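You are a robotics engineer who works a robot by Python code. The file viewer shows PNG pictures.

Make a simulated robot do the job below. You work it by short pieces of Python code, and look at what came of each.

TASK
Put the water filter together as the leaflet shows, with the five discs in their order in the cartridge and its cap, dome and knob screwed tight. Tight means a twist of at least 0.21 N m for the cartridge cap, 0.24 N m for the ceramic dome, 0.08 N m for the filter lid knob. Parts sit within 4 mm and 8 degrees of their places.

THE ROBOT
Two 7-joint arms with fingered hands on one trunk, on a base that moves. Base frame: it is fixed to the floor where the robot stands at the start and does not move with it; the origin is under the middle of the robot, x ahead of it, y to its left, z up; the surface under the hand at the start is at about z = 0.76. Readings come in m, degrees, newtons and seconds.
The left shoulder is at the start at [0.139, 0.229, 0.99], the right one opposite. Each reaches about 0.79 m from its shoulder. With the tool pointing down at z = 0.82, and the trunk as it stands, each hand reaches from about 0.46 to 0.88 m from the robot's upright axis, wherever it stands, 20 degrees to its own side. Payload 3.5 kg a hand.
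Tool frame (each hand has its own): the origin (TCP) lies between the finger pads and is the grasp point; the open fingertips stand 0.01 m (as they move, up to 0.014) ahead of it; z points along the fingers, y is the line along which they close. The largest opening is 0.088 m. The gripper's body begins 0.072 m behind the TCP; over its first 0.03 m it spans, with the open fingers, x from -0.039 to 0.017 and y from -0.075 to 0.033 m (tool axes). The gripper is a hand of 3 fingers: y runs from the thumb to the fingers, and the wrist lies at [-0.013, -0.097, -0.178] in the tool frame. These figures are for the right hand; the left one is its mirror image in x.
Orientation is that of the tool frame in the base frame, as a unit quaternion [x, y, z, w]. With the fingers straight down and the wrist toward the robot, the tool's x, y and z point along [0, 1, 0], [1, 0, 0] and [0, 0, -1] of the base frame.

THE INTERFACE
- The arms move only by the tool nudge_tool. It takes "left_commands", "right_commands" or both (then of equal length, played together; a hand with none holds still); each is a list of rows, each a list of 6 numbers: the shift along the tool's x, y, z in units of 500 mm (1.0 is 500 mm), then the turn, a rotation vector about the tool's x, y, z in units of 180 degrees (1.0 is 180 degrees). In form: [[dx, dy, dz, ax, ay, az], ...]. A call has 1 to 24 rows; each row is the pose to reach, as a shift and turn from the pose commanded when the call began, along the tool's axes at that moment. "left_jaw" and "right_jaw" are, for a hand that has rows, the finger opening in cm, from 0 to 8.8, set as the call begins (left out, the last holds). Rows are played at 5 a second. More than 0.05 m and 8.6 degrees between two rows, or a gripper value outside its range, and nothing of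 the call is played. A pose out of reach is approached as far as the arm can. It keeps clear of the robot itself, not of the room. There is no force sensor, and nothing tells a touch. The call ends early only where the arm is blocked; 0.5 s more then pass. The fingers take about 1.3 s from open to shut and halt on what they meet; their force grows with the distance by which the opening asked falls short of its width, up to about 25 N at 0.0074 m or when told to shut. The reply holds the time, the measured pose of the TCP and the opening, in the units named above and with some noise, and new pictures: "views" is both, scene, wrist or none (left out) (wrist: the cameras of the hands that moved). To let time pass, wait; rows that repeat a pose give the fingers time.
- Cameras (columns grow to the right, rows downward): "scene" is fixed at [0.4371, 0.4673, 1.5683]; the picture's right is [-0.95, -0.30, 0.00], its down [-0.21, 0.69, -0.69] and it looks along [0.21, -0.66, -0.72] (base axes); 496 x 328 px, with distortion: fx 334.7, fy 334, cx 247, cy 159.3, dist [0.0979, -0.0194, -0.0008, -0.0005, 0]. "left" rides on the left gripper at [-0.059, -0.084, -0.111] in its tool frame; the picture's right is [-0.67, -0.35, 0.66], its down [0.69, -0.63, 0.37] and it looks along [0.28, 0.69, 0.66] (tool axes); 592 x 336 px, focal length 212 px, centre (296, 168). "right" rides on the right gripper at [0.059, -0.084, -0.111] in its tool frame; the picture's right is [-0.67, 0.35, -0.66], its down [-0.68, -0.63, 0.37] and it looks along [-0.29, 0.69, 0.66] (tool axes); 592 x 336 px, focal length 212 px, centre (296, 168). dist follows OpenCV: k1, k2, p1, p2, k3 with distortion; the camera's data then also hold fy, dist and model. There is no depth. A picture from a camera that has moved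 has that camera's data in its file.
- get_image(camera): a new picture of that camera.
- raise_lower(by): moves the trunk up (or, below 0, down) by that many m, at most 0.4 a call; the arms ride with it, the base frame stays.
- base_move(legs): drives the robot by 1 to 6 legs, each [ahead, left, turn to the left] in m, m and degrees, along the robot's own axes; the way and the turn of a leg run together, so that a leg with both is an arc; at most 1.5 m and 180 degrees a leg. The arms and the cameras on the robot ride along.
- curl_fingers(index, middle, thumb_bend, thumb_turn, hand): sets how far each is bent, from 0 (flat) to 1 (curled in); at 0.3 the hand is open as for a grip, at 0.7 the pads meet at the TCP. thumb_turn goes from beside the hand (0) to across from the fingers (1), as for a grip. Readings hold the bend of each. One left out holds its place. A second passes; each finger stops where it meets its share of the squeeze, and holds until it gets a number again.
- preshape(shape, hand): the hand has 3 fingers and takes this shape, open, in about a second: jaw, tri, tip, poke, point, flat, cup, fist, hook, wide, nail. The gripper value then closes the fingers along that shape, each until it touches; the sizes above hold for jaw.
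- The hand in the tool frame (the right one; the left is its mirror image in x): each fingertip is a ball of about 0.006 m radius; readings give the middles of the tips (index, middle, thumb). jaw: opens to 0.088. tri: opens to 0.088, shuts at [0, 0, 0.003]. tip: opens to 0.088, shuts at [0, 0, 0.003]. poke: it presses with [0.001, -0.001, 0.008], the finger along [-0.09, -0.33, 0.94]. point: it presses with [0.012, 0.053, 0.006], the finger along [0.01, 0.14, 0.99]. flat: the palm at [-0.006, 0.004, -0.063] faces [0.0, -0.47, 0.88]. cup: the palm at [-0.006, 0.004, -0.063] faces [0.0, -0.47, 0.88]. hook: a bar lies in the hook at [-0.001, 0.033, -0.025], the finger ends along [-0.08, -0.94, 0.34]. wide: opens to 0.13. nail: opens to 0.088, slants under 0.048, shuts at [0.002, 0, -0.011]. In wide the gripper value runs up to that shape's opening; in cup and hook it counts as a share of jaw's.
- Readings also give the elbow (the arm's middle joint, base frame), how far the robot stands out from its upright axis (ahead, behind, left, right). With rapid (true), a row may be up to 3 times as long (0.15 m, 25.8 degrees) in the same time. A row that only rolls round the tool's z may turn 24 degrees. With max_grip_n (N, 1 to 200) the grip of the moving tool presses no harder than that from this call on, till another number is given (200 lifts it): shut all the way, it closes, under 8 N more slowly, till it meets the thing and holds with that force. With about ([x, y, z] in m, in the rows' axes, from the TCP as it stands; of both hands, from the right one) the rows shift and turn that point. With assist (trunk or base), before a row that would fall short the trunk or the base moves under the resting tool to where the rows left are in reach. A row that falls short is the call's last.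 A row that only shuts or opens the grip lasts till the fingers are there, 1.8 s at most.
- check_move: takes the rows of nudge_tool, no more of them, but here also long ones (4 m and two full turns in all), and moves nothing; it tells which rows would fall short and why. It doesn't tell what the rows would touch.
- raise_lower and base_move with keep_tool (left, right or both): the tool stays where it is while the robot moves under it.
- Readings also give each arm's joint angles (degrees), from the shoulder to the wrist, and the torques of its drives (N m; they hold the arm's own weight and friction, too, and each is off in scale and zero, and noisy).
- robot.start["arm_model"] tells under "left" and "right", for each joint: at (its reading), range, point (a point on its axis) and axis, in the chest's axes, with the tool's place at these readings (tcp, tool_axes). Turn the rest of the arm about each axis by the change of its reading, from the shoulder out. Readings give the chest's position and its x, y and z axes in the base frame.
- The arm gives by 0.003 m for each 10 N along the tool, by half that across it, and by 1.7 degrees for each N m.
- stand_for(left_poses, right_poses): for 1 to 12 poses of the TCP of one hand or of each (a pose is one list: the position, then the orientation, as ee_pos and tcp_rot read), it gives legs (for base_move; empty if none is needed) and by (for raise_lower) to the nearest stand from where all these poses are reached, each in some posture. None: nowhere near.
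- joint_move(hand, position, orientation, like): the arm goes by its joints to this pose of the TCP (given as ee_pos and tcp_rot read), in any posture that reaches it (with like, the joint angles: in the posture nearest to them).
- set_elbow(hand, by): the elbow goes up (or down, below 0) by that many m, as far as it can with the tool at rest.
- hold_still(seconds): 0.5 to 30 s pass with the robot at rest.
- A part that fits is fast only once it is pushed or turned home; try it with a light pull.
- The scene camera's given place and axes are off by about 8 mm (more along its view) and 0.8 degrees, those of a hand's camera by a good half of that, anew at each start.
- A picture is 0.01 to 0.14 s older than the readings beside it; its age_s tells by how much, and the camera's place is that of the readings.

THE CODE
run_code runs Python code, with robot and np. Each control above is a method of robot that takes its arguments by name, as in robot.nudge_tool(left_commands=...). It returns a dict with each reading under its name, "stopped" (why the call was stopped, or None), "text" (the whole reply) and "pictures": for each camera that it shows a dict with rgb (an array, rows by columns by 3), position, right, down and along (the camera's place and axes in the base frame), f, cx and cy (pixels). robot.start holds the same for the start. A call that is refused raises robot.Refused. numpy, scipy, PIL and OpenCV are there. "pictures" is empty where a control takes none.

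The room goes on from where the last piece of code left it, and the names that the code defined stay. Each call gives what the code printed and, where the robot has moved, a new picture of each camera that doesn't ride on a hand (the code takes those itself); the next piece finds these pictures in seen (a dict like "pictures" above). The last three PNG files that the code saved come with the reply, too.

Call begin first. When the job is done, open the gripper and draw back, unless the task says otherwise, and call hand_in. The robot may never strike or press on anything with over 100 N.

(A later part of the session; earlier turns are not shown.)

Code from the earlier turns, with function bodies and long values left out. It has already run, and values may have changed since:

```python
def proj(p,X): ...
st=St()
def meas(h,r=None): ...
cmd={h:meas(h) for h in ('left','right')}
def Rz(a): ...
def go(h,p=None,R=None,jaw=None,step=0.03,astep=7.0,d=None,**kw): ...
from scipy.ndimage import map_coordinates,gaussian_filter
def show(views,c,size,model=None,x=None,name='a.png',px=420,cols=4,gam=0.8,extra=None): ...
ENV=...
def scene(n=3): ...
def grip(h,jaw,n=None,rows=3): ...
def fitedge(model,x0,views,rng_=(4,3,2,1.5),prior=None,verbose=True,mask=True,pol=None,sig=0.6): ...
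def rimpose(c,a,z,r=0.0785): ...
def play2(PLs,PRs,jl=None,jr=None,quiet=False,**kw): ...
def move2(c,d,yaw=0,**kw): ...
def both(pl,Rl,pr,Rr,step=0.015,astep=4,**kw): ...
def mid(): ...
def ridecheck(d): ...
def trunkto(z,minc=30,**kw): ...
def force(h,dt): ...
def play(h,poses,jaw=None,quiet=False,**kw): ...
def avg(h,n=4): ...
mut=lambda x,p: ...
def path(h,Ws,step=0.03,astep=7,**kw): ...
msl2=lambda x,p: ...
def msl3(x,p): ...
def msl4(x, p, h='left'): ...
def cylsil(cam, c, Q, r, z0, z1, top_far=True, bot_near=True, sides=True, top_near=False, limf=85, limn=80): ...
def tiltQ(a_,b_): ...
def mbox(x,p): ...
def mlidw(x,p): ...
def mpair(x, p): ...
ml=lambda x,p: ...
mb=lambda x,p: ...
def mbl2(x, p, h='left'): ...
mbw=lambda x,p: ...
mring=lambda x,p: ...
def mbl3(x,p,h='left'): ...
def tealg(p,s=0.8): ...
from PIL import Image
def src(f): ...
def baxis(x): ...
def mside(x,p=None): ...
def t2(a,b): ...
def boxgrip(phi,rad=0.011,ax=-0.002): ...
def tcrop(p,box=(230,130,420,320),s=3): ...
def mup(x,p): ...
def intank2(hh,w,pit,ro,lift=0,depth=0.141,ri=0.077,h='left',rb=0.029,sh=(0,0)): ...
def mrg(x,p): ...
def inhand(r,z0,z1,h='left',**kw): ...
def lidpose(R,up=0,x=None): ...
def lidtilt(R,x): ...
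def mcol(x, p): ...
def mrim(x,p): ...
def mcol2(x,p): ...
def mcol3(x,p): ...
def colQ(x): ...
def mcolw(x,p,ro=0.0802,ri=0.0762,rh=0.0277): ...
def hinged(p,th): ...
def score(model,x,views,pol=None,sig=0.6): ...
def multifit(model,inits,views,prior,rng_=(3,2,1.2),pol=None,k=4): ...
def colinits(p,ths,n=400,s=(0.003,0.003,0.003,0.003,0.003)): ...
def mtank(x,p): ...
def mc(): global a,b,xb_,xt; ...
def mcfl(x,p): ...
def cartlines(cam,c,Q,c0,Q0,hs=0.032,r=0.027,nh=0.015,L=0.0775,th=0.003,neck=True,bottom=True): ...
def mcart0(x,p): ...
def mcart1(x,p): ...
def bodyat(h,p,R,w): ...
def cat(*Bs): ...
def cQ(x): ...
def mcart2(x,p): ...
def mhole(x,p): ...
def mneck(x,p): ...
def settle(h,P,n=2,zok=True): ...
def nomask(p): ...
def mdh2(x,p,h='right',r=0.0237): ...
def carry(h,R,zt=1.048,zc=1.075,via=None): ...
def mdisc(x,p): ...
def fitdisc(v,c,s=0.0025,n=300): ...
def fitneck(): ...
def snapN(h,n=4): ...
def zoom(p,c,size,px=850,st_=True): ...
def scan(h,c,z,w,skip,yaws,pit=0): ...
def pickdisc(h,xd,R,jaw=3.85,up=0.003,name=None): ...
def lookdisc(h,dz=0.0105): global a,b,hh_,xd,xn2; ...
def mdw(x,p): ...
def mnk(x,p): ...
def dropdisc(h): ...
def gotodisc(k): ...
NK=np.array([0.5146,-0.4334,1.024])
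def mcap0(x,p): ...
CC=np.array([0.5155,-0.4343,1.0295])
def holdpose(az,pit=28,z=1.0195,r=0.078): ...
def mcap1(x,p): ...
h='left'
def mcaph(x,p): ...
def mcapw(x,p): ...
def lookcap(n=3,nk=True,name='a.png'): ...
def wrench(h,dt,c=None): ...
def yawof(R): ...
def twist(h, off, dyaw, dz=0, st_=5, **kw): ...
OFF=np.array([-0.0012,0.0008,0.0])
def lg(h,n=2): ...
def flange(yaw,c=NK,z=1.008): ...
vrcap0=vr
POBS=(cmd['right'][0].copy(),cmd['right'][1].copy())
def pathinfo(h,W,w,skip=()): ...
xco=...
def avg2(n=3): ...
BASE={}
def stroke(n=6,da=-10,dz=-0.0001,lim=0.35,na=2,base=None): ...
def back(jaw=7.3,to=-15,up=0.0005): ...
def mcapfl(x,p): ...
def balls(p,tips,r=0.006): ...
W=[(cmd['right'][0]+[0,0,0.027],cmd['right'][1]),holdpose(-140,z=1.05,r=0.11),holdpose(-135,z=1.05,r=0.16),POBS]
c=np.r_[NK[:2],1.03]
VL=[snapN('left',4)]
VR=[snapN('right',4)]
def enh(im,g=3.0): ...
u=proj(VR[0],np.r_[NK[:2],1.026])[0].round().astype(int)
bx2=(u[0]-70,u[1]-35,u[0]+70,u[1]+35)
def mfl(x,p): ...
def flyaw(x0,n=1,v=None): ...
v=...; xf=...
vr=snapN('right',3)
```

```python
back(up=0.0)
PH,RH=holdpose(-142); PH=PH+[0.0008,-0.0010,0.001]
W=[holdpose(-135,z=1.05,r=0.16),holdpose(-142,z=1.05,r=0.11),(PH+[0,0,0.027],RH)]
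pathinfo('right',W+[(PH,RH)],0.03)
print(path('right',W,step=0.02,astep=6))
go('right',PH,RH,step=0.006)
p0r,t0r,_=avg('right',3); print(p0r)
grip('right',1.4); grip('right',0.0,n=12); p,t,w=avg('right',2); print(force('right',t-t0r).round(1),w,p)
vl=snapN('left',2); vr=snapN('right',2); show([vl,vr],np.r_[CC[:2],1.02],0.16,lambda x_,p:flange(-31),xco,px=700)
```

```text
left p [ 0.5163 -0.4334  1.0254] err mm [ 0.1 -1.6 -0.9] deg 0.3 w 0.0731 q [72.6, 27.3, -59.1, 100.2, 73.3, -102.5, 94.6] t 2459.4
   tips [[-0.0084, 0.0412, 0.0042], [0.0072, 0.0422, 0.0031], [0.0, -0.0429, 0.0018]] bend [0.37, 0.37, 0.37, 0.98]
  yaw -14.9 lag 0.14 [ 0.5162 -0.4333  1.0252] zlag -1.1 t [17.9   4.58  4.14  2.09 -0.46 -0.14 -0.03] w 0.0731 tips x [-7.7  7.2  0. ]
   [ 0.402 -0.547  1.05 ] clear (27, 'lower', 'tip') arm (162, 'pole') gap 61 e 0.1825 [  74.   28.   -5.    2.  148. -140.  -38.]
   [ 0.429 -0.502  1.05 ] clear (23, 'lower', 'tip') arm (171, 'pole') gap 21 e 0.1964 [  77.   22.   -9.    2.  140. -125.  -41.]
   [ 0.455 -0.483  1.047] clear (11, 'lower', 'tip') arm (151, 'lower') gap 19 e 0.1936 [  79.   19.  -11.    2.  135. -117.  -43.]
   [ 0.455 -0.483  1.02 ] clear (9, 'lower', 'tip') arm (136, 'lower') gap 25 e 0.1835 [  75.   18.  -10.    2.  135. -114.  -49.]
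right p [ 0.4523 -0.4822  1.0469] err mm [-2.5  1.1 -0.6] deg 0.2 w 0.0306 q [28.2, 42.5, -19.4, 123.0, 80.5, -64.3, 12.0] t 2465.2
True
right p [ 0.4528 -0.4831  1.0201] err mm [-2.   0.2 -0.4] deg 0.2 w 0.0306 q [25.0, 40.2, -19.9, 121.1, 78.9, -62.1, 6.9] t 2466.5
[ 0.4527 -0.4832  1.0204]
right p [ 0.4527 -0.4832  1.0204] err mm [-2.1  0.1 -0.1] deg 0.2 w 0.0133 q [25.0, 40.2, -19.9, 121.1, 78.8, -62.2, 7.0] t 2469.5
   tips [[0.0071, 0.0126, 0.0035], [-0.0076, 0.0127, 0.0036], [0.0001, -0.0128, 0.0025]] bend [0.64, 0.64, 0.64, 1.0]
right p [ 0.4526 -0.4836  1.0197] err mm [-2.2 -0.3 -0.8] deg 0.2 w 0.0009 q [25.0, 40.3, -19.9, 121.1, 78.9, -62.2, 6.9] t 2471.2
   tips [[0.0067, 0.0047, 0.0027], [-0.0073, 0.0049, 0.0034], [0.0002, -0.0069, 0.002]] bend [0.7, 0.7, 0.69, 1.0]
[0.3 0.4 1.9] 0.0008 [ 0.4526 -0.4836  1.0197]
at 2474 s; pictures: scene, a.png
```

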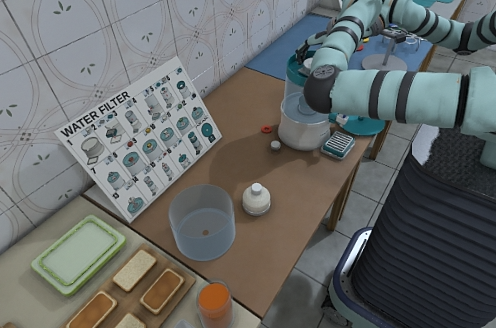

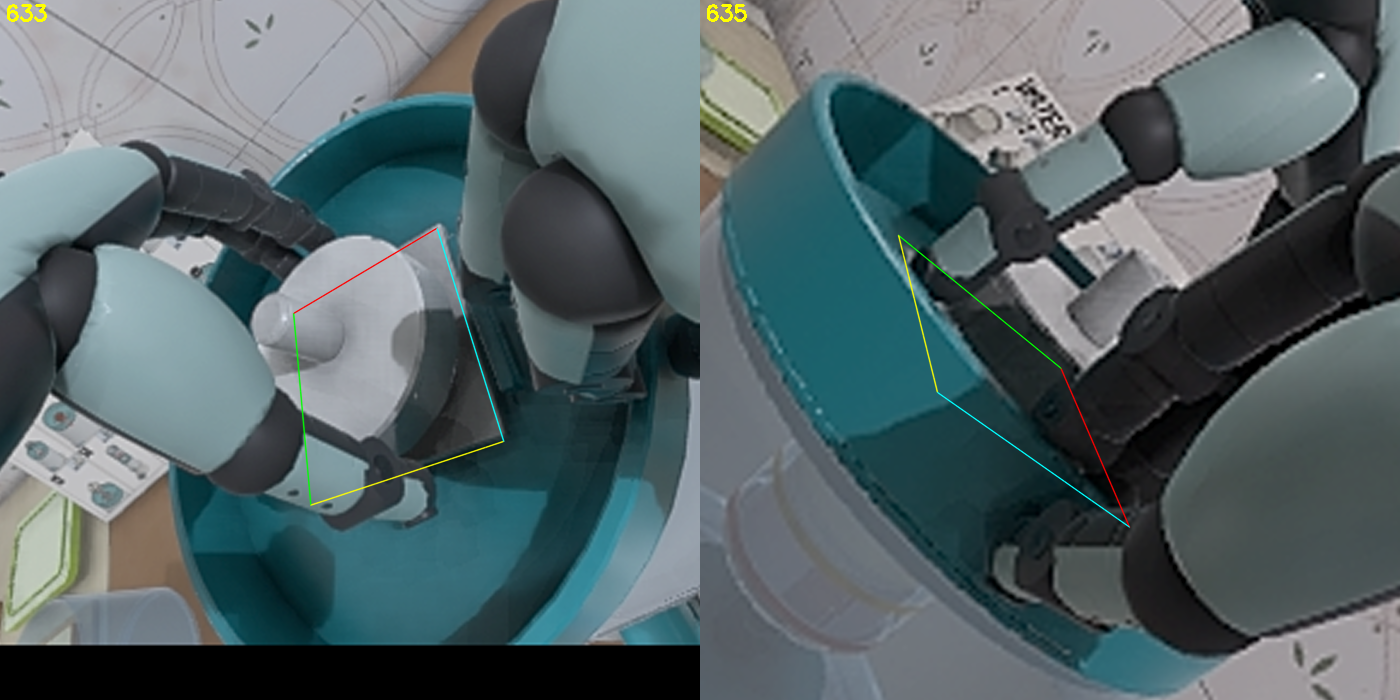

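```python
sc0=scene()
def swing(h,c,dyaw,st_=2):
    p,R=cmd[h]; e=p-meas(h)[0]; c=np.r_[c[:2],p[2]]+e*[1,1,0]; n=max(1,int(np.ceil(abs(dyaw)/st_)))
    return play(h,[(c+Rz(dyaw*i/n)@(p-c),Rz(dyaw*i/n)@R) for i in range(1,n+1)])
swing('right',np.array([0.5153,-0.4345]),8)
a=avg2(3)
for k in BASE: BASE[k]['tr']=a['tr']
go(h,d=[-0.0005,-0.0003,-0.0005],quiet=True)
grip(h,6.3); grip(h,5.2); lg(h)
o=stroke(n=6,da=-10,dz=-0.00005,na=2,lim=0.38)
xf,v=flyaw(np.array([0.5155,-0.4345,-0.024]),2); print(xf.round(4),st.r['right_fingertips'])
vr=snapN('right',2)
Image.fromarray(np.hstack([show([v],np.r_[NK[:2],1.015],0.16,mfl,xf,px=700,name=None),show([vr],c,0.16,name=None,px=700)])).save('a.png')
```

```text
right p [ 0.4602 -0.4923  1.0202] err mm [-2.1 -0.7 -0.3] deg 0.5 w 0.0007 q [28.4, 42.5, -20.3, 114.0, 94.2, -62.0, -7.2] t 2475.3
left p [ 0.5148 -0.436   1.0244] err mm [-0.4 -3.8 -1.4] deg 0.3 w 0.0652 q [76.2, 22.8, -62.5, 96.8, 78.5, -118.7, 122.4] t 2478.8
   tips [[-0.0069, 0.0382, 0.0029], [0.0073, 0.0383, 0.0034], [0.0004, -0.0385, 0.0035]] bend [0.41, 0.41, 0.4, 0.99]
left p [ 0.5148 -0.436   1.0242] err mm [-0.4 -3.8 -1.6] deg 0.3 w 0.0542 q [76.1, 22.8, -62.5, 96.9, 78.5, -118.7, 122.5] t 2480.3
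   tips [[-0.0081, 0.0336, 0.0034], [0.0082, 0.0341, 0.0032], [-0.0001, -0.0352, 0.0025]] bend [0.44, 0.45, 0.47, 0.99]
  yaw -14.9 lag 0.14 [ 0.5148 -0.4358  1.0242] zlag -1.6 t [18.48  2.68  4.14  2.64 -0.04  0.1   0.02] w 0.0565 tips x [-8.1  8.2 -0.3]
  yaw -25.1 [ 0.5154 -0.4346  1.025 ] F [-0.5 -1.   0.5] Mz -0.01 dt567 [0.12 0.26 0.05] Fr [0.2 0.6 0.2] w 0.0572 tipx [-7.8  7.4 -0.4]
  yaw -34.9 [ 0.5158 -0.4348  1.0251] F [ 0.4 -0.9  0.4] Mz -0.14 dt567 [ 0.12  0.21 -0.03] Fr [0.5 0.8 0.1] w 0.0570 tipx [-7.6  7.8  0.1]
  yaw -45.1 [ 0.5155 -0.4346  1.0248] F [-0.6  0.9  0.7] Mz -0.15 dt567 [ 0.2   0.14 -0.03] Fr [0.3 0.1 0.4] w 0.0550 tipx [-6.9  7.5 -0.4]
  yaw -54.8 [ 0.516  -0.4346  1.0248] F [1.3 0.9 0.5] Mz -0.15 dt567 [-0.12 -0.11 -0.08] Fr [-0.5 -0.2  0.4] w 0.0553 tipx [-7.6  7.5 -0.4]
  yaw -64.8 [ 0.5162 -0.4346  1.0254] F [1.  1.9 1.5] Mz -0.15 dt567 [-0.06 -0.18 -0.08] Fr [-0.8 -0.7  0.1] w 0.0560 tipx [-6.5  6.9 -0.3]
  yaw -74.9 [ 0.5167 -0.435   1.0254] F [1.6 2.5 1.5] Mz -0.15 dt567 [-0.18 -0.28 -0.1 ] Fr [-1.7 -1.1 -0.1] w 0.0551 tipx [-6.5  7.1  0.1]
[ 0.5156 -0.4352 -0.0256] [[0.0078, 0.0052, 0.0033], [-0.0073, 0.0049, 0.0034], [0.0011, -0.006, 0.002]]
at 2495 s; pictures: scene, a.png
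```

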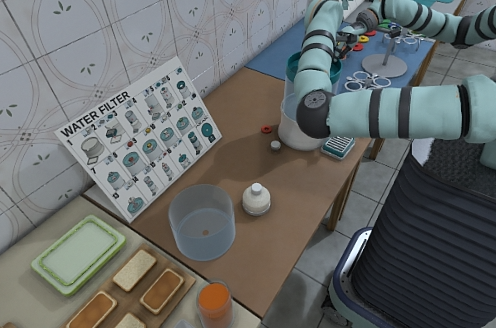

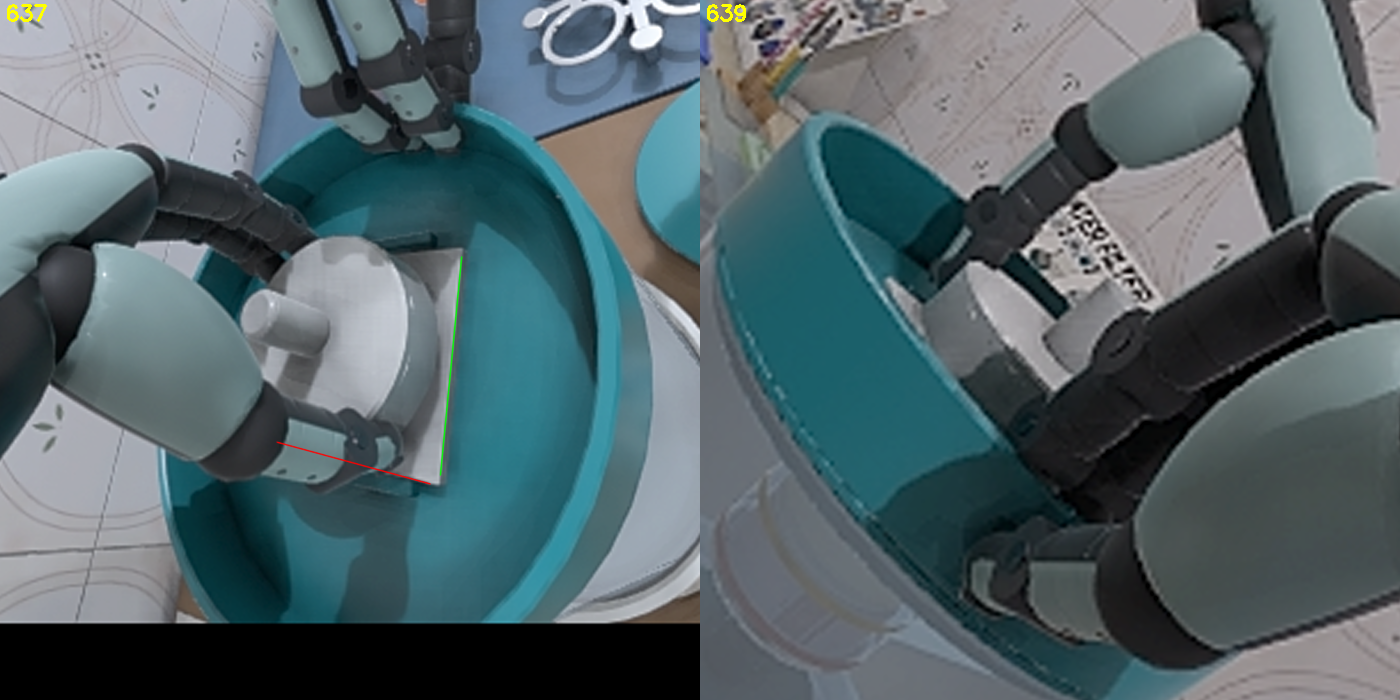

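```python
back(up=0.0)
go(h,d=[0,0.0005,0.0],quiet=True)
grip(h,6.2); grip(h,4.9); lg(h)
o=stroke(n=6,da=-10,dz=-0.00005,na=2,lim=0.36)
xf,v=flyaw(np.array([0.5155,-0.4345,-0.024]),2); print(xf.round(4),st.r['right_fingertips'])
vr=snapN('right',2)
Image.fromarray(np.hstack([show([v],np.r_[NK[:2],1.015],0.16,mfl,xf,px=700,name=None),show([vr],c,0.16,name=None,px=700)])).save('a.png')
```

```text
left p [ 0.5156 -0.434   1.0251] err mm [-1.  -1.5 -0.4] deg 0.1 w 0.0739 q [68.7, 30.9, -52.9, 94.1, 86.4, -80.0, 35.4] t 2496.6
   tips [[-0.0084, 0.042, 0.0032], [0.0067, 0.0438, 0.0029], [-0.0004, -0.0428, 0.0026]] bend [0.37, 0.37, 0.36, 0.98]
  yaw -15.1 lag -0.11 [ 0.5147 -0.4358  1.025 ] zlag -0.5 t [17.96  4.21  4.23  1.93 -0.5  -0.14 -0.  ] w 0.0742 tips x [-8.4  6.7 -0.4]
left p [ 0.5154 -0.4353  1.0242] err mm [ 0.2 -3.6 -1.3] deg 0.3 w 0.062 q [76.5, 23.4, -63.2, 97.2, 78.3, -117.4, 122.3] t 2502.2
   tips [[-0.0078, 0.0348, 0.0023], [0.0065, 0.0348, 0.0034], [0.0003, -0.0369, 0.0035]] bend [0.43, 0.43, 0.41, 0.99]
left p [ 0.5158 -0.4336  1.0241] err mm [ 0.6 -1.9 -1.4] deg 0.3 w 0.0555 q [76.4, 23.4, -63.2, 97.2, 78.3, -117.3, 122.3] t 2503.3
   tips [[-0.008, 0.0343, 0.0036], [0.0069, 0.0337, 0.0023], [0.0002, -0.0348, 0.0027]] bend [0.44, 0.45, 0.46, 0.99]
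  yaw -15.1 lag -0.11 [ 0.5158 -0.4337  1.0242] zlag -1.3 t [18.47  3.8   4.2   2.2  -0.56 -0.1   0.07] w 0.0554 tips x [-8.4  7.5  0.2]
  yaw -24.8 [ 0.5158 -0.4333  1.024 ] F [-2.  -1.6  0.2] Mz -0.03 dt567 [0.45 0.49 0.02] Fr [ 1.2  1.  -0.3] w 0.0548 tipx [-8.4  7.1  0.1]
  yaw -35.0 [ 0.5166 -0.4342  1.0245] F [ 0.7 -0.9  1. ] Mz -0.10 dt567 [-0.04  0.16  0.  ] Fr [ 0.1  0.6 -0.4] w 0.0547 tipx [-8.4  7.1  0.1]
  yaw -45.1 [ 0.5161 -0.4342  1.0245] F [-1.1 -1.6  1.8] Mz -0.12 dt567 [0.29 0.56 0.07] Fr [ 1.1  1.6 -0.2] w 0.0547 tipx [-8.4  7.1  0.1]
  yaw -55.2 [ 0.5164 -0.4346  1.0245] F [ 0.1 -0.5  1.6] Mz -0.16 dt567 [ 0.22  0.21 -0.01] Fr [ 0.7  1.  -0.5] w 0.0563 tipx [-7.7  7.  -0.3]
  yaw -64.7 [ 0.5162 -0.4342  1.0244] F [-0.1  0.7  1.3] Mz -0.20 dt567 [ 0.24  0.17 -0.03] Fr [ 0.5  0.5 -0.3] w 0.0548 tipx [-7.7  8.  -0.7]
  yaw -74.9 [ 0.5168 -0.4344  1.0245] F [-0.3  2.2  1.5] Mz -0.10 dt567 [ 0.2  -0.06 -0.  ] Fr [-0.6 -0.3 -0.3] w 0.0553 tipx [-8.4  7.   0.2]
[ 0.5145 -0.435  -0.0249] [[0.0069, 0.0039, 0.0027], [-0.0073, 0.0049, 0.0034], [0.001, -0.0066, 0.0023]]
at 2517 s; pictures: scene, a.png
```

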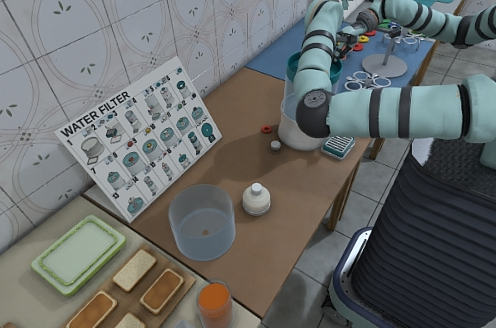

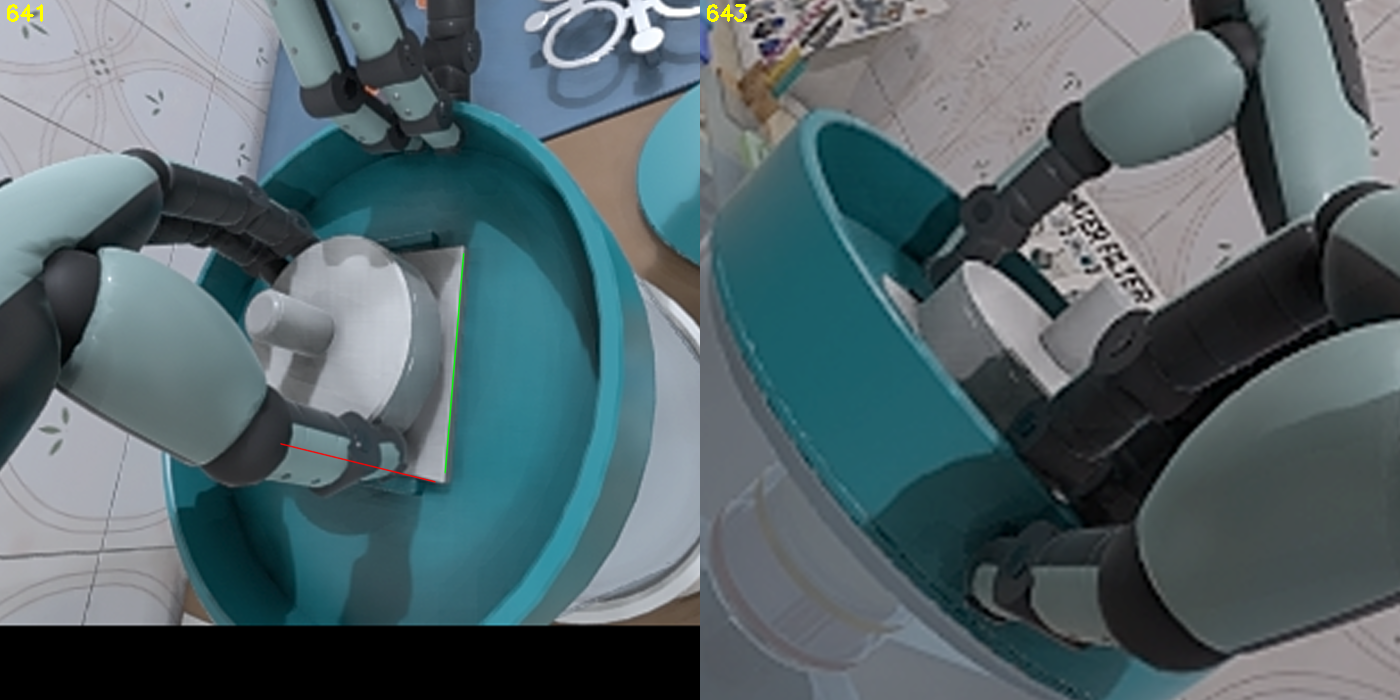

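```python
def stroke(n=6,da=-10,dz=-0.0001,lim=0.35,na=2,base=None,az=-134):
    base=BASE if base is None else base; out=[]; tv=Rz(az)@np.array([0,1.,0])
    for i in range(n):
        twist(h,OFF,da,dz); a=avg2(na); ys=sorted(base); y=yawof(cmd[h][1])
        bl=np.array([np.interp(y,ys,[base[k]['tl'][j] for k in ys]) for j in range(7)]); br=np.mean([base[k]['tr'] for k in ys],0)
        W=wrench(h,a['tl']-bl); Fr=force('right',a['tr']-br); mr=0.078*Fr@tv
        print('  yaw %.1f'%a['y'],a['p'].round(4),'F',W[:3].round(1),'Mz %.2f'%W[5],'dt567',(a['tl']-bl)[4:].round(2),'Fr',Fr.round(1),'Mr %.2f'%mr,'w %.4f'%a['w'],'tipx',(a['tips'][:,0]*1000).round(1))
        out.append(np.r_[W,mr])
        if abs(W[5])>lim or mr>lim: break
    return out
def dry():
    for i in range(6):
        twist(h,OFF,-10); a=avg2(2); BASE[int(round(yawof(cmd[h][1])))]=a
    twist(h,OFF,60,0,st_=8)
grip('right',1.4); back(up=0.0); dry(); grip('right',0.0,n=12)
for s_ in range(2):
    if s_: back(up=0.0)
    go(h,d=[0,0.0,-0.0003],quiet=True)
    grip(h,6.2); grip(h,5.0)
    o=stroke(n=6,da=-10,dz=-0.0001,na=2,lim=0.3)
    if len(o)<6: break
xf,v=flyaw(np.array([0.5155,-0.4345,-0.024]),2); print(xf.round(4),st.r['right_fingertips'])
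vr=snapN('right',2)
Image.fromarray(np.hstack([show([v],np.r_[NK[:2],1.015],0.16,mfl,xf,px=700,name=None),show([vr],c,0.16,name=None,px=700)])).save('a.png')
```

```text
right p [ 0.4604 -0.4922  1.0205] err mm [-1.9 -0.6  0. ] deg 0.4 w 0.0137 q [28.3, 42.5, -20.2, 114.1, 94.1, -61.9, -7.1] t 2518.9
   tips [[0.0079, 0.0125, 0.0028], [-0.0069, 0.0129, 0.0041], [0.0001, -0.0142, 0.0024]] bend [0.63, 0.63, 0.63, 1.0]
left p [ 0.5165 -0.4342  1.0249] err mm [-0.1 -2.2 -0.3] deg 0.3 w 0.0738 q [69.1, 31.4, -53.7, 94.3, 86.5, -79.2, 35.3] t 2520.5
   tips [[-0.008, 0.0431, 0.0031], [0.0076, 0.0417, 0.0035], [-0.0004, -0.0445, 0.0028]] bend [0.37, 0.37, 0.36, 0.98]
  yaw -15.3 lag -0.28 [ 0.5147 -0.4332  1.0244] zlag -0.8 t [17.75  4.53  4.    2.16 -0.52 -0.18  0.02] w 0.0738 tips x [-7.   7.6 -0.4]
right p [ 0.4603 -0.4928  1.0204] err mm [-2.  -1.2 -0.1] deg 0.3 w 0.0 q [28.2, 42.4, -20.3, 113.9, 94.0, -61.9, -7.3] t 2537.8
   tips [[0.0083, 0.004, 0.0033], [-0.0059, 0.0047, 0.0034], [-0.0001, -0.0058, 0.0019]] bend [0.7, 0.7, 0.69, 1.0]
left p [ 0.514  -0.4343  1.0232] err mm [-1.2 -2.6 -1.7] deg 0.3 w 0.0619 q [76.6, 23.5, -63.7, 97.1, 78.2, -117.0, 122.4] t 2539.6
   tips [[-0.0067, 0.0367, 0.004], [0.0068, 0.0379, 0.0035], [0.0001, -0.0381, 0.0019]] bend [0.41, 0.41, 0.43, 0.99]
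left p [ 0.5139 -0.434   1.0231] err mm [-1.3 -2.3 -1.8] deg 0.2 w 0.0528 q [76.6, 23.5, -63.7, 97.1, 78.3, -117.0, 122.4] t 2540.7
   tips [[-0.0081, 0.0345, 0.0025], [0.0069, 0.0337, 0.0024], [0.0, -0.0345, 0.0021]] bend [0.44, 0.44, 0.5, 0.99]
  yaw -24.9 [ 0.514  -0.4344  1.023 ] F [ 0.1 -0.9 -1.6] Mz -0.08 dt567 [ 0.29  0.21 -0.04] Fr [0.9 1.  0.3] Mr -0.00 w 0.0533 tipx [-8.1  6.7  0.6]
  yaw -35.1 [ 0.5152 -0.4348  1.024 ] F [ 0.7 -0.8  0.3] Mz 0.01 dt567 [-0.11  0.02  0.01] Fr [0.7 0.3 0.3] Mr 0.02 w 0.0514 tipx [-7.4  8.1 -0.2]
  yaw -44.8 [ 0.515  -0.4348  1.0242] F [-0.8 -1.2  0.1] Mz -0.10 dt567 [ 0.03  0.22 -0.08] Fr [0.8 0.3 0.4] Mr 0.03 w 0.0518 tipx [-7.8  7.6  0.6]
  yaw -54.9 [ 0.515  -0.4345  1.0237] F [-0.9  1.2 -0.3] Mz -0.13 dt567 [ 0.45 -0.08 -0.06] Fr [ 0.8 -0.6  0.4] Mr 0.08 w 0.0515 tipx [-7.2  7.5  0.1]
  yaw -64.9 [ 0.5154 -0.4347  1.0238] F [-2.3 -1.4  1.2] Mz -0.01 dt567 [0.31 0.43 0.02] Fr [ 2.   1.3 -0. ] Mr 0.04 w 0.0520 tipx [-7.1  7.6  0.9]
  yaw -75.2 [ 0.5158 -0.4335  1.0227] F [-1.4 -1.4  0.1] Mz -0.09 dt567 [0.32 0.43 0.01] Fr [ 1.6  1.6 -0. ] Mr 0.00 w 0.0517 tipx [-6.9  8.   0.2]
left p [ 0.5154 -0.4338  1.0228] err mm [-1.2 -1.8 -1.5] deg 0.3 w 0.0739 q [69.3, 31.5, -54.4, 94.2, 86.4, -78.4, 35.2] t 2553.7
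   tips [[-0.0077, 0.0425, 0.0029], [0.0079, 0.0424, 0.004], [-0.0001, -0.0431, 0.0027]] bend [0.37, 0.37, 0.36, 0.98]
  yaw -15.0 lag 0.05 [ 0.5144 -0.4346  1.024 ] zlag -0.2 t [17.8   4.3   4.16  1.9  -0.48 -0.17  0.02] w 0.0739 tips x [-7.7  7.9 -0.1]
left p [ 0.5128 -0.4339  1.0224] err mm [-2.4 -2.2 -1.6] deg 0.3 w 0.0629 q [77.3, 23.7, -64.7, 97.3, 78.5, -116.5, 123.1] t 2558.9
   tips [[-0.0068, 0.0379, 0.0045], [0.0064, 0.0387, 0.0031], [0.0006, -0.039, 0.0023]] bend [0.41, 0.41, 0.42, 0.99]
left p [ 0.513  -0.434   1.0224] err mm [-2.2 -2.3 -1.6] deg 0.2 w 0.0546 q [77.3, 23.7, -64.7, 97.2, 78.5, -116.5, 123.1] t 2560.4
   tips [[-0.0081, 0.035, 0.0032], [0.0072, 0.0352, 0.0028], [-0.0002, -0.0347, 0.0029]] bend [0.43, 0.43, 0.48, 0.99]
  yaw -25.1 [ 0.5148 -0.4339  1.0244] F [ 0.3 -0.2  0.6] Mz -0.07 dt567 [-0.08  0.   -0.04] Fr [ 0.3 -0.1  0.4] Mr 0.02 w 0.0516 tipx [-7.6  6.1 -1. ]
  yaw -34.7 [ 0.5138 -0.434   1.0232] F [-1.2  1.6 -0.6] Mz -0.15 dt567 [ 0.39 -0.09 -0.18] Fr [ 0.6 -0.4  0.3] Mr 0.06 w 0.0523 tipx [-7.   7.6 -1.3]
  yaw -44.9 [ 0.5144 -0.4343  1.0218] F [-0.7  0.9 -0.1] Mz -0.29 dt567 [ 0.33  0.14 -0.14] Fr [ 1.  -0.5  0.4] Mr 0.09 w 0.0516 tipx [-7.4  6.4 -0.9]
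  yaw -54.6 [ 0.515  -0.4342  1.0215] F [-2.  -0.7  1.4] Mz -0.27 dt567 [ 0.39  0.38 -0.16] Fr [ 2.4 -0.2 -0.3] Mr 0.15 w 0.0514 tipx [-7.   8.4 -3. ]
  yaw -64.6 [ 0.5147 -0.4342  1.023 ] F [-2.2  1.5  1.3] Mz -0.49 dt567 [ 0.67  0.12 -0.27] Fr [ 3.2 -1.2 -0.5] Mr 0.24 w 0.0520 tipx [-7.6  8.1 -2.2]
[ 0.5176 -0.4363 -0.0282] [[0.0075, 0.0043, 0.0027], [-0.0061, 0.0024, 0.003], [0.0023, -0.0026, 0.0021]]
at 2572 s; pictures: scene, a.png
```

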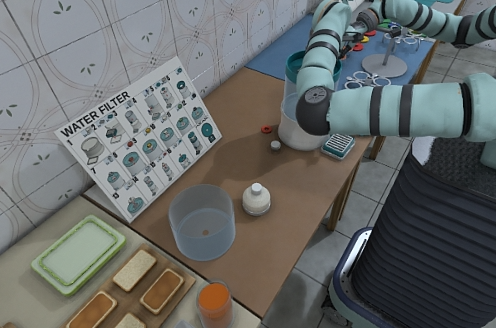

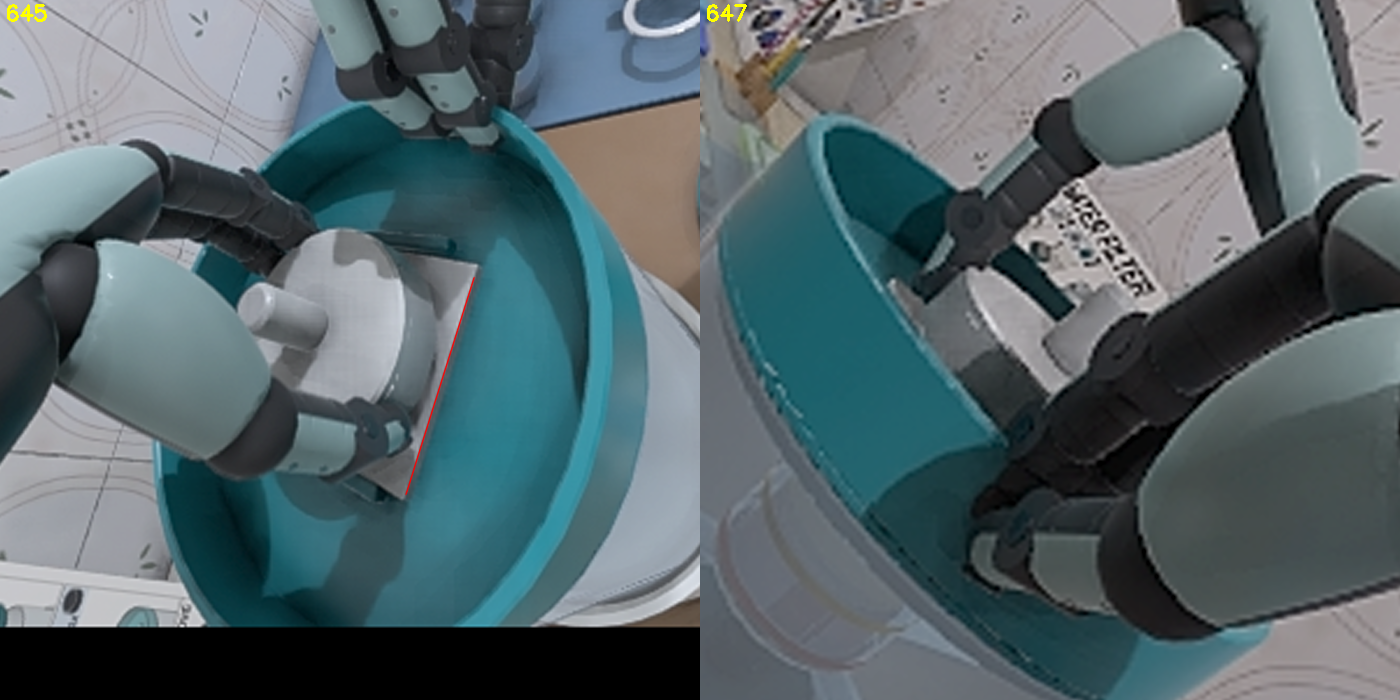

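```python
a1=avg2(5)
grip(h,7.3)
a0=avg2(5)
W_=wrench(h,a1['tl']-a0['tl']); Fr=force('right',a1['tr']-a0['tr']); tv=Rz(-134)@np.array([0,1.,0])
print('left',W_.round(2),(a1['tl']-a0['tl']).round(2),'right',Fr.round(1),0.078*Fr@tv,st.r['right_fingertips'])
br=np.mean([BASE[k]['tr'] for k in BASE],0); print(force('right',a1['tr']-br).round(1),force('right',a0['tr']-br).round(1))
grip('right',1.4)
xf,v=flyaw(np.array([0.5155,-0.4345,-0.026]),2); print(xf.round(4),st.r['right_fingertips'])
vr=snapN('right',2)
Image.fromarray(np.hstack([show([v],np.r_[NK[:2],1.015],0.16,mfl,xf,px=700,name=None),show([vr],c,0.16,name=None,px=700)])).save('a.png')
```

```text
left p [ 0.5143 -0.4339  1.0233] err mm [-2.1 -2.1 -0.2] deg 0.3 w 0.0747 q [70.0, 31.9, -56.7, 97.3, 79.8, -80.5, 50.8] t 2576.0
   tips [[-0.0082, 0.0436, 0.0027], [0.0073, 0.0424, 0.0043], [-0.0013, -0.0434, 0.0026]] bend [0.36, 0.36, 0.36, 0.98]
left [-2.11  2.07  1.27 -0.04  0.03 -0.27] [ 0.   -0.27 -0.02  0.94  0.44  0.02 -0.18] right [ 2.3 -1.7  0.3] 0.22390387877492196 [[0.0078, 0.0034, 0.0034], [-0.0092, 0.0018, 0.0034], [-0.0002, -0.0035, 0.0016]]
[ 2.4 -1.5 -0.7] [ 0.1  0.2 -1. ]
right p [ 0.4599 -0.4908  1.02  ] err mm [-2.4  0.8 -0.5] deg 0.3 w 0.0143 q [28.2, 42.4, -20.2, 114.0, 94.1, -61.9, -7.4] t 2580.3
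   tips [[0.0069, 0.013, 0.0033], [-0.0085, 0.0123, 0.0029], [0.0001, -0.0139, 0.0026]] bend [0.63, 0.64, 0.63, 1.0]
[ 0.5175 -0.4362 -0.0224] [[0.0069, 0.013, 0.0033], [-0.0085, 0.0123, 0.0029], [0.0001, -0.0139, 0.0026]]
at 2582 s; pictures: scene, a.png
```

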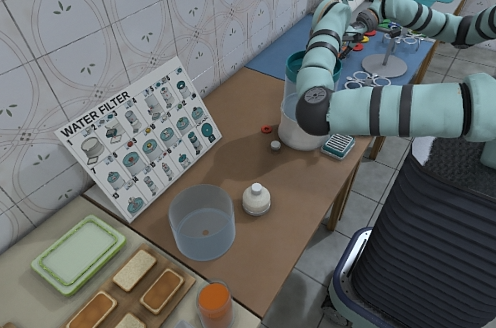

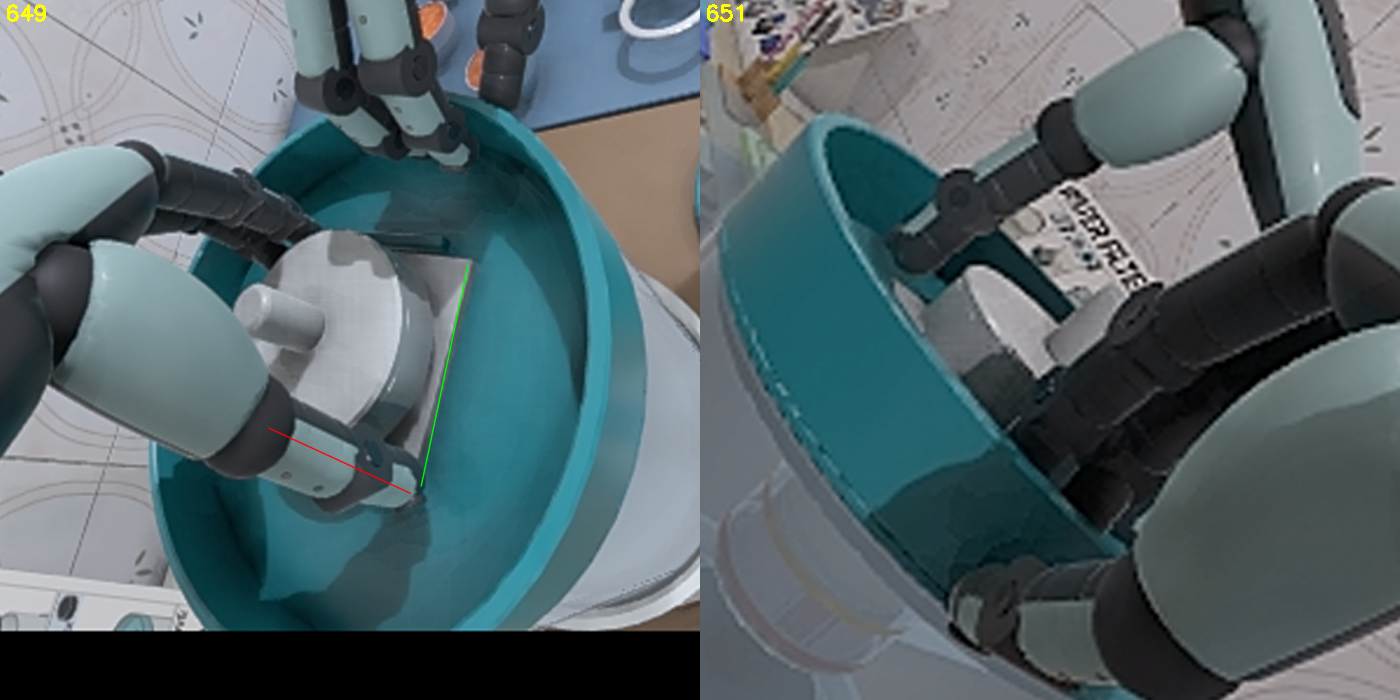

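```python
twist(h,OFF,-25-yawof(cmd[h][1]),0,st_=8); twist(h,OFF,-5); go(h,d=[0.001,0,0],quiet=True)
grip('right',0.0,n=15)
grip(h,6.2); grip(h,4.8)
o=stroke(n=8,da=-5,dz=0,na=2,lim=0.42)
print(st.r['right_fingertips'])
```

```text
right p [ 0.4601 -0.4906  1.0206] err mm [-2.2  1.   0.1] deg 0.5 w 0.0007 q [28.4, 42.5, -20.3, 114.1, 94.0, -62.0, -7.0] t 2586.3
   tips [[0.0058, 0.0051, 0.0039], [-0.0073, 0.0039, 0.003], [-0.0002, -0.0072, 0.0013]] bend [0.7, 0.71, 0.68, 1.0]
left p [ 0.5166 -0.4335  1.0219] err mm [ 0.  -1.9 -1.6] deg 0.3 w 0.0606 q [74.0, 26.9, -61.6, 99.5, 73.5, -104.3, 101.4] t 2588.0
   tips [[-0.008, 0.0356, 0.0028], [0.007, 0.0356, 0.0036], [0.0002, -0.0359, 0.0032]] bend [0.43, 0.43, 0.42, 0.99]
left p [ 0.5163 -0.4335  1.0221] err mm [-0.3 -1.9 -1.4] deg 0.3 w 0.0569 q [74.0, 26.9, -61.5, 99.6, 73.6, -104.2, 101.4] t 2589.0
   tips [[-0.0057, 0.0344, 0.0041], [0.0079, 0.034, 0.0032], [0.0, -0.0339, 0.0028]] bend [0.43, 0.44, 0.46, 0.99]
  yaw -34.6 [ 0.5153 -0.4341  1.0225] F [-3.9  0.1  1.6] Mz -0.10 dt567 [ 0.57  0.32 -0.13] Fr [ 1.9 -0.2 -0.1] Mr 0.12 w 0.0511 tipx [-6.6  7.8 -0.7]
  yaw -39.4 [ 0.516  -0.4336  1.0221] F [-3.3 -1.3  1.8] Mz -0.52 dt567 [ 0.59  0.72 -0.3 ] Fr [ 2.8 -0.8  0.1] Mr 0.20 w 0.0512 tipx [-7.2  8.9  1. ]
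[[0.0078, 0.0031, 0.0027], [-0.0075, 0.0028, 0.0023], [0.0, -0.0044, 0.0009]]
at 2592 s; pictures: scene
```

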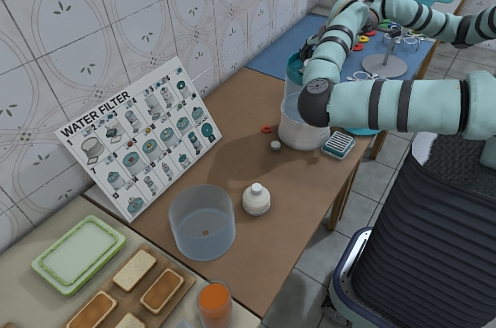

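```python
o=stroke(n=2,da=-5,dz=0,na=2,lim=0.7)
a1=avg2(4)
grip(h,7.3)
a0=avg2(4)
W_=wrench(h,a1['tl']-a0['tl']); Wr=wrench('right',a1['tr']-a0['tr']); Fr=force('right',a1['tr']-a0['tr'])
print('left',W_.round(2),(a1['tl']-a0['tl']).round(2),'right',Wr.round(2),'Mr %.2f'%(0.078*Wr[:3]@tv+Wr[5]),0.078*Fr@tv,st.r['right_fingertips'])
grip('right',1.4)
xf,v=flyaw(np.array([0.5165,-0.4355,-0.024]),2); print(xf.round(4),st.r['right_fingertips'])
vr=snapN('right',2)
Image.fromarray(np.hstack([show([v],np.r_[NK[:2],1.015],0.16,mfl,xf,px=700,name=None),show([vr],c,0.16,name=None,px=700)])).save('a.png')
```

```text
yaw -44.2 [ 0.516  -0.4336  1.0219] F [-5.1 -0.8  0.4] Mz -0.62 dt567 [ 0.96  0.8  -0.4 ] Fr [ 4.  -1.5  0.6] Mr 0.30 w 0.0512 tipx [-7.2  7.2  0.3]
  yaw -49.1 [ 0.5184 -0.4319  1.0225] F [-7.1 -1.2  2. ] Mz -0.68 dt567 [ 1.31  1.11 -0.38] Fr [ 4.6 -1.2  0.5] Mr 0.33 w 0.0504 tipx [-6.4  7.2  0.6]
left p [ 0.5156 -0.4344  1.0221] err mm [-1.5 -2.7 -1.4] deg 0.0 w 0.0726 q [71.1, 30.4, -58.3, 99.7, 74.2, -89.3, 72.9] t 2599.6
   tips [[-0.0071, 0.0429, 0.003], [0.008, 0.0424, 0.0038], [-0.0004, -0.0436, 0.0024]] bend [0.37, 0.37, 0.37, 0.98]
left [-6.45 -1.52  1.59  0.13  0.05 -0.68] [ 0.54 -4.41 -0.2   2.85  1.31  0.98 -0.41] right [ 5.69 -3.69  1.13  0.03  0.05  0.15] Mr 0.67 0.4704799125941343 [[0.0078, 0.0017, 0.0026], [-0.006, 0.002, 0.0033], [0.0004, -0.0046, 0.0013]]
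right p [ 0.4601 -0.4912  1.0211] err mm [-2.2  0.4  0.6] deg 0.2 w 0.015 q [28.3, 42.5, -20.2, 114.1, 94.1, -61.9, -7.2] t 2603.2
   tips [[0.0072, 0.0127, 0.0028], [-0.0068, 0.0126, 0.0035], [0.0006, -0.0129, 0.0021]] bend [0.64, 0.64, 0.63, 1.0]
[ 0.5139 -0.4361 -0.0254] [[0.0072, 0.0127, 0.0028], [-0.0068, 0.0126, 0.0035], [0.0006, -0.0129, 0.0021]]
at 2605 s; pictures: scene, a.png
```

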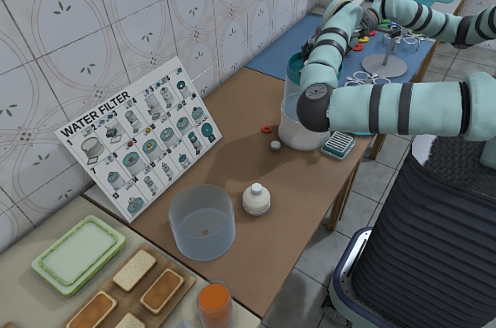

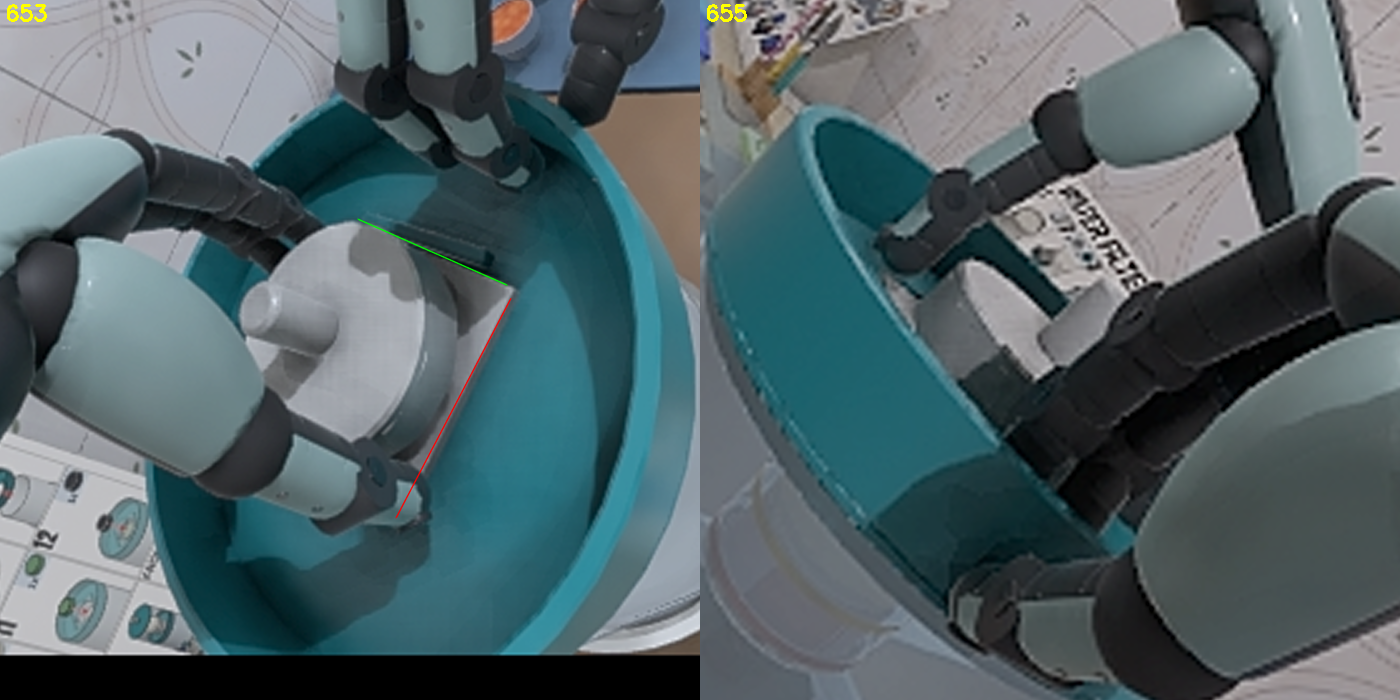

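```python
grip('right',0.0,n=10)
swing('right',np.array([0.5153,-0.4350]),4.5)
grip('right',3.0,n=200)
xf,v=flyaw(np.array([0.5150,-0.4355,-0.021]),2); print(xf.round(4))
ENV['stem']=None; ENV.pop('stem'); print({k:ENV[k] for k in ENV})
go('left',d=[0,0,0.05],step=0.012)
pr,Rr=cmd['right']
W=[(pr+[0,0,0.03],Rr),holdpose(-135,z=1.055,r=0.13),holdpose(-135,z=1.06,r=0.18)]
pathinfo('right',W,0.03)
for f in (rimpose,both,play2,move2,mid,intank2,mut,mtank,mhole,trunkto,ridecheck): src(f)
```

```text
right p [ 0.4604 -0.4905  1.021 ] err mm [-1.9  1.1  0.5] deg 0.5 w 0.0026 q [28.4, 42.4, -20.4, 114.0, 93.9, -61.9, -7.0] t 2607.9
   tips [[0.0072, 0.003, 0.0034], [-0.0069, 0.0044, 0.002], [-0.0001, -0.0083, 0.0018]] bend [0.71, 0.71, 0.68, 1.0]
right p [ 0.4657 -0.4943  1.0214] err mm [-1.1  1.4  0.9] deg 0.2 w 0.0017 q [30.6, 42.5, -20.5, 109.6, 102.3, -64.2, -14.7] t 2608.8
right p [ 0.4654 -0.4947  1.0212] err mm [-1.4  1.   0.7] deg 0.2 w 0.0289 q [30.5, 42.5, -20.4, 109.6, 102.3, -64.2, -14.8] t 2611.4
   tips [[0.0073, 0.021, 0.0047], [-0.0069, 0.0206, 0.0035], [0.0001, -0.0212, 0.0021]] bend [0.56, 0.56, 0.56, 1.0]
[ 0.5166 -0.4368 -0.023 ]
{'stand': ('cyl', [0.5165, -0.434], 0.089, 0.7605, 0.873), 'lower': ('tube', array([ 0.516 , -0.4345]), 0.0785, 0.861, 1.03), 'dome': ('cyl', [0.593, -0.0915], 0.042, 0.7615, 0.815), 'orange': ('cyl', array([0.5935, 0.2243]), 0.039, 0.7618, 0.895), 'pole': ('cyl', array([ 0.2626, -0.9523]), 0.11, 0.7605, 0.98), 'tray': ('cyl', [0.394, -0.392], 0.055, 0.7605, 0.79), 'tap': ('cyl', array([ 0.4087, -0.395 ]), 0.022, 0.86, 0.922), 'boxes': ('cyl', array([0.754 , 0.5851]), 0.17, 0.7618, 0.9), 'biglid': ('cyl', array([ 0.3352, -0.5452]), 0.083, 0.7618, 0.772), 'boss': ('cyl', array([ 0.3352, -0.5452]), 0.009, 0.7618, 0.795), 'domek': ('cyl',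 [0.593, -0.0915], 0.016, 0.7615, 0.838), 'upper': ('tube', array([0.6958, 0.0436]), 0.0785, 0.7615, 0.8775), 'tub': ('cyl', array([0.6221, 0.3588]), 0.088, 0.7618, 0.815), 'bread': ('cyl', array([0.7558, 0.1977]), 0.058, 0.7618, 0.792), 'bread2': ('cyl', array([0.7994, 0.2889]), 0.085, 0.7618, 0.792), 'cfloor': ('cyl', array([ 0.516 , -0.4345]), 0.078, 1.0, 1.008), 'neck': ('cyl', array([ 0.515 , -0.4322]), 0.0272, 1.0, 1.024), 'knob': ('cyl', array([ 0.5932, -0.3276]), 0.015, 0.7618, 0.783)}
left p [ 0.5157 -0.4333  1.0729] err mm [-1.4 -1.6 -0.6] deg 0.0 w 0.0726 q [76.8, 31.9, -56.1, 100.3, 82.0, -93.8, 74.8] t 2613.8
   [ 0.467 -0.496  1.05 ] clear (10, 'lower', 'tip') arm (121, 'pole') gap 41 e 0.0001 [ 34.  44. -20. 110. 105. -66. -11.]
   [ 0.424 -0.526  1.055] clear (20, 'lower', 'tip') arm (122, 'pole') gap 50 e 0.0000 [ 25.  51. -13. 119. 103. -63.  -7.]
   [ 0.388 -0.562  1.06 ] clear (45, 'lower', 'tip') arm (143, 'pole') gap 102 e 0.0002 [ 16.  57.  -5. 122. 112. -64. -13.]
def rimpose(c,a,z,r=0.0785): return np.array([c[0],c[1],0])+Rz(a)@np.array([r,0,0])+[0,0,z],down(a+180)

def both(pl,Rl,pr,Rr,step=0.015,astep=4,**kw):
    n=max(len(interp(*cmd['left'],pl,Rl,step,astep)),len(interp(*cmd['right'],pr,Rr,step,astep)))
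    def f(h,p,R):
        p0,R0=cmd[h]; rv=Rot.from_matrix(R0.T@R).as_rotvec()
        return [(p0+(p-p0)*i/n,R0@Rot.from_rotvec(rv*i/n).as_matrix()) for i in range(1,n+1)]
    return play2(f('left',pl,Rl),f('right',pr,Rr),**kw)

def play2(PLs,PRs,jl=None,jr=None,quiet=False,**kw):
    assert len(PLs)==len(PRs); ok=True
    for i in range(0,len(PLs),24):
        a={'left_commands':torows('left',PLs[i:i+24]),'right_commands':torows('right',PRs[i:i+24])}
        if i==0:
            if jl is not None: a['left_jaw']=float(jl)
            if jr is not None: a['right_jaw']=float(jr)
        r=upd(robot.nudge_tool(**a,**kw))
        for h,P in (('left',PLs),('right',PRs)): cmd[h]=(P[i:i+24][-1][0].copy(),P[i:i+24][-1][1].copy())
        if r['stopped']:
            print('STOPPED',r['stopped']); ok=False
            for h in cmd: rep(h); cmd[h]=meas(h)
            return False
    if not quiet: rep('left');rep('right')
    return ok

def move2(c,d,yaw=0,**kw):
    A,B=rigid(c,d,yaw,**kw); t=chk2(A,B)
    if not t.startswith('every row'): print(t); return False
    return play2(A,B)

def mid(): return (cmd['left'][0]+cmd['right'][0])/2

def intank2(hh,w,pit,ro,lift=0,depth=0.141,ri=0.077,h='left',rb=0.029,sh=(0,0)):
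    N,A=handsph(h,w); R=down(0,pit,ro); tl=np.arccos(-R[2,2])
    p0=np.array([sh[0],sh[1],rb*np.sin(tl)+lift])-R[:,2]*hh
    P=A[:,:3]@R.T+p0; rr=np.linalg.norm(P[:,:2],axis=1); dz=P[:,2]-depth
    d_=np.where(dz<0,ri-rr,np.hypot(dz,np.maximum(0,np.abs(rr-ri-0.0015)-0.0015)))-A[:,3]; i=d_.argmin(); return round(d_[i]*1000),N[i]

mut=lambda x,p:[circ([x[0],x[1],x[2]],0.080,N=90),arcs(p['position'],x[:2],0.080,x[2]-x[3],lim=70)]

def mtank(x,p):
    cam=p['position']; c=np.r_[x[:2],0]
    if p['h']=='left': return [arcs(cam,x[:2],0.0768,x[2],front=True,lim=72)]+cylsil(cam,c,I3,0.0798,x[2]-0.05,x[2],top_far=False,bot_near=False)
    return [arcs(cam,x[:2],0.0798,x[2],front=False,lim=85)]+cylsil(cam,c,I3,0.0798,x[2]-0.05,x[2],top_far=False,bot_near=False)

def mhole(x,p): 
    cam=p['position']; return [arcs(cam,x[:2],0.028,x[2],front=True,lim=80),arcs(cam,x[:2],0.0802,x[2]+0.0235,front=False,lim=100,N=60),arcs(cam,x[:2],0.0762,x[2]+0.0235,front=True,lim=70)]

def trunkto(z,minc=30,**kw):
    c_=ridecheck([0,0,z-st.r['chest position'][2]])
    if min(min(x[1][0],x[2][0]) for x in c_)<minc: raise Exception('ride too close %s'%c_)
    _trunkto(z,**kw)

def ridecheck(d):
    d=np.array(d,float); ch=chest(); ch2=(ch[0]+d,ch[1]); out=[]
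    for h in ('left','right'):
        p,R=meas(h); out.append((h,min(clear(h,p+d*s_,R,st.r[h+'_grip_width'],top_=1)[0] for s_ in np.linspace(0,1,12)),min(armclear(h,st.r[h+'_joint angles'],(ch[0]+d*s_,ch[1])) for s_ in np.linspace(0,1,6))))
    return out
at 2614 s; pictures: scene
```

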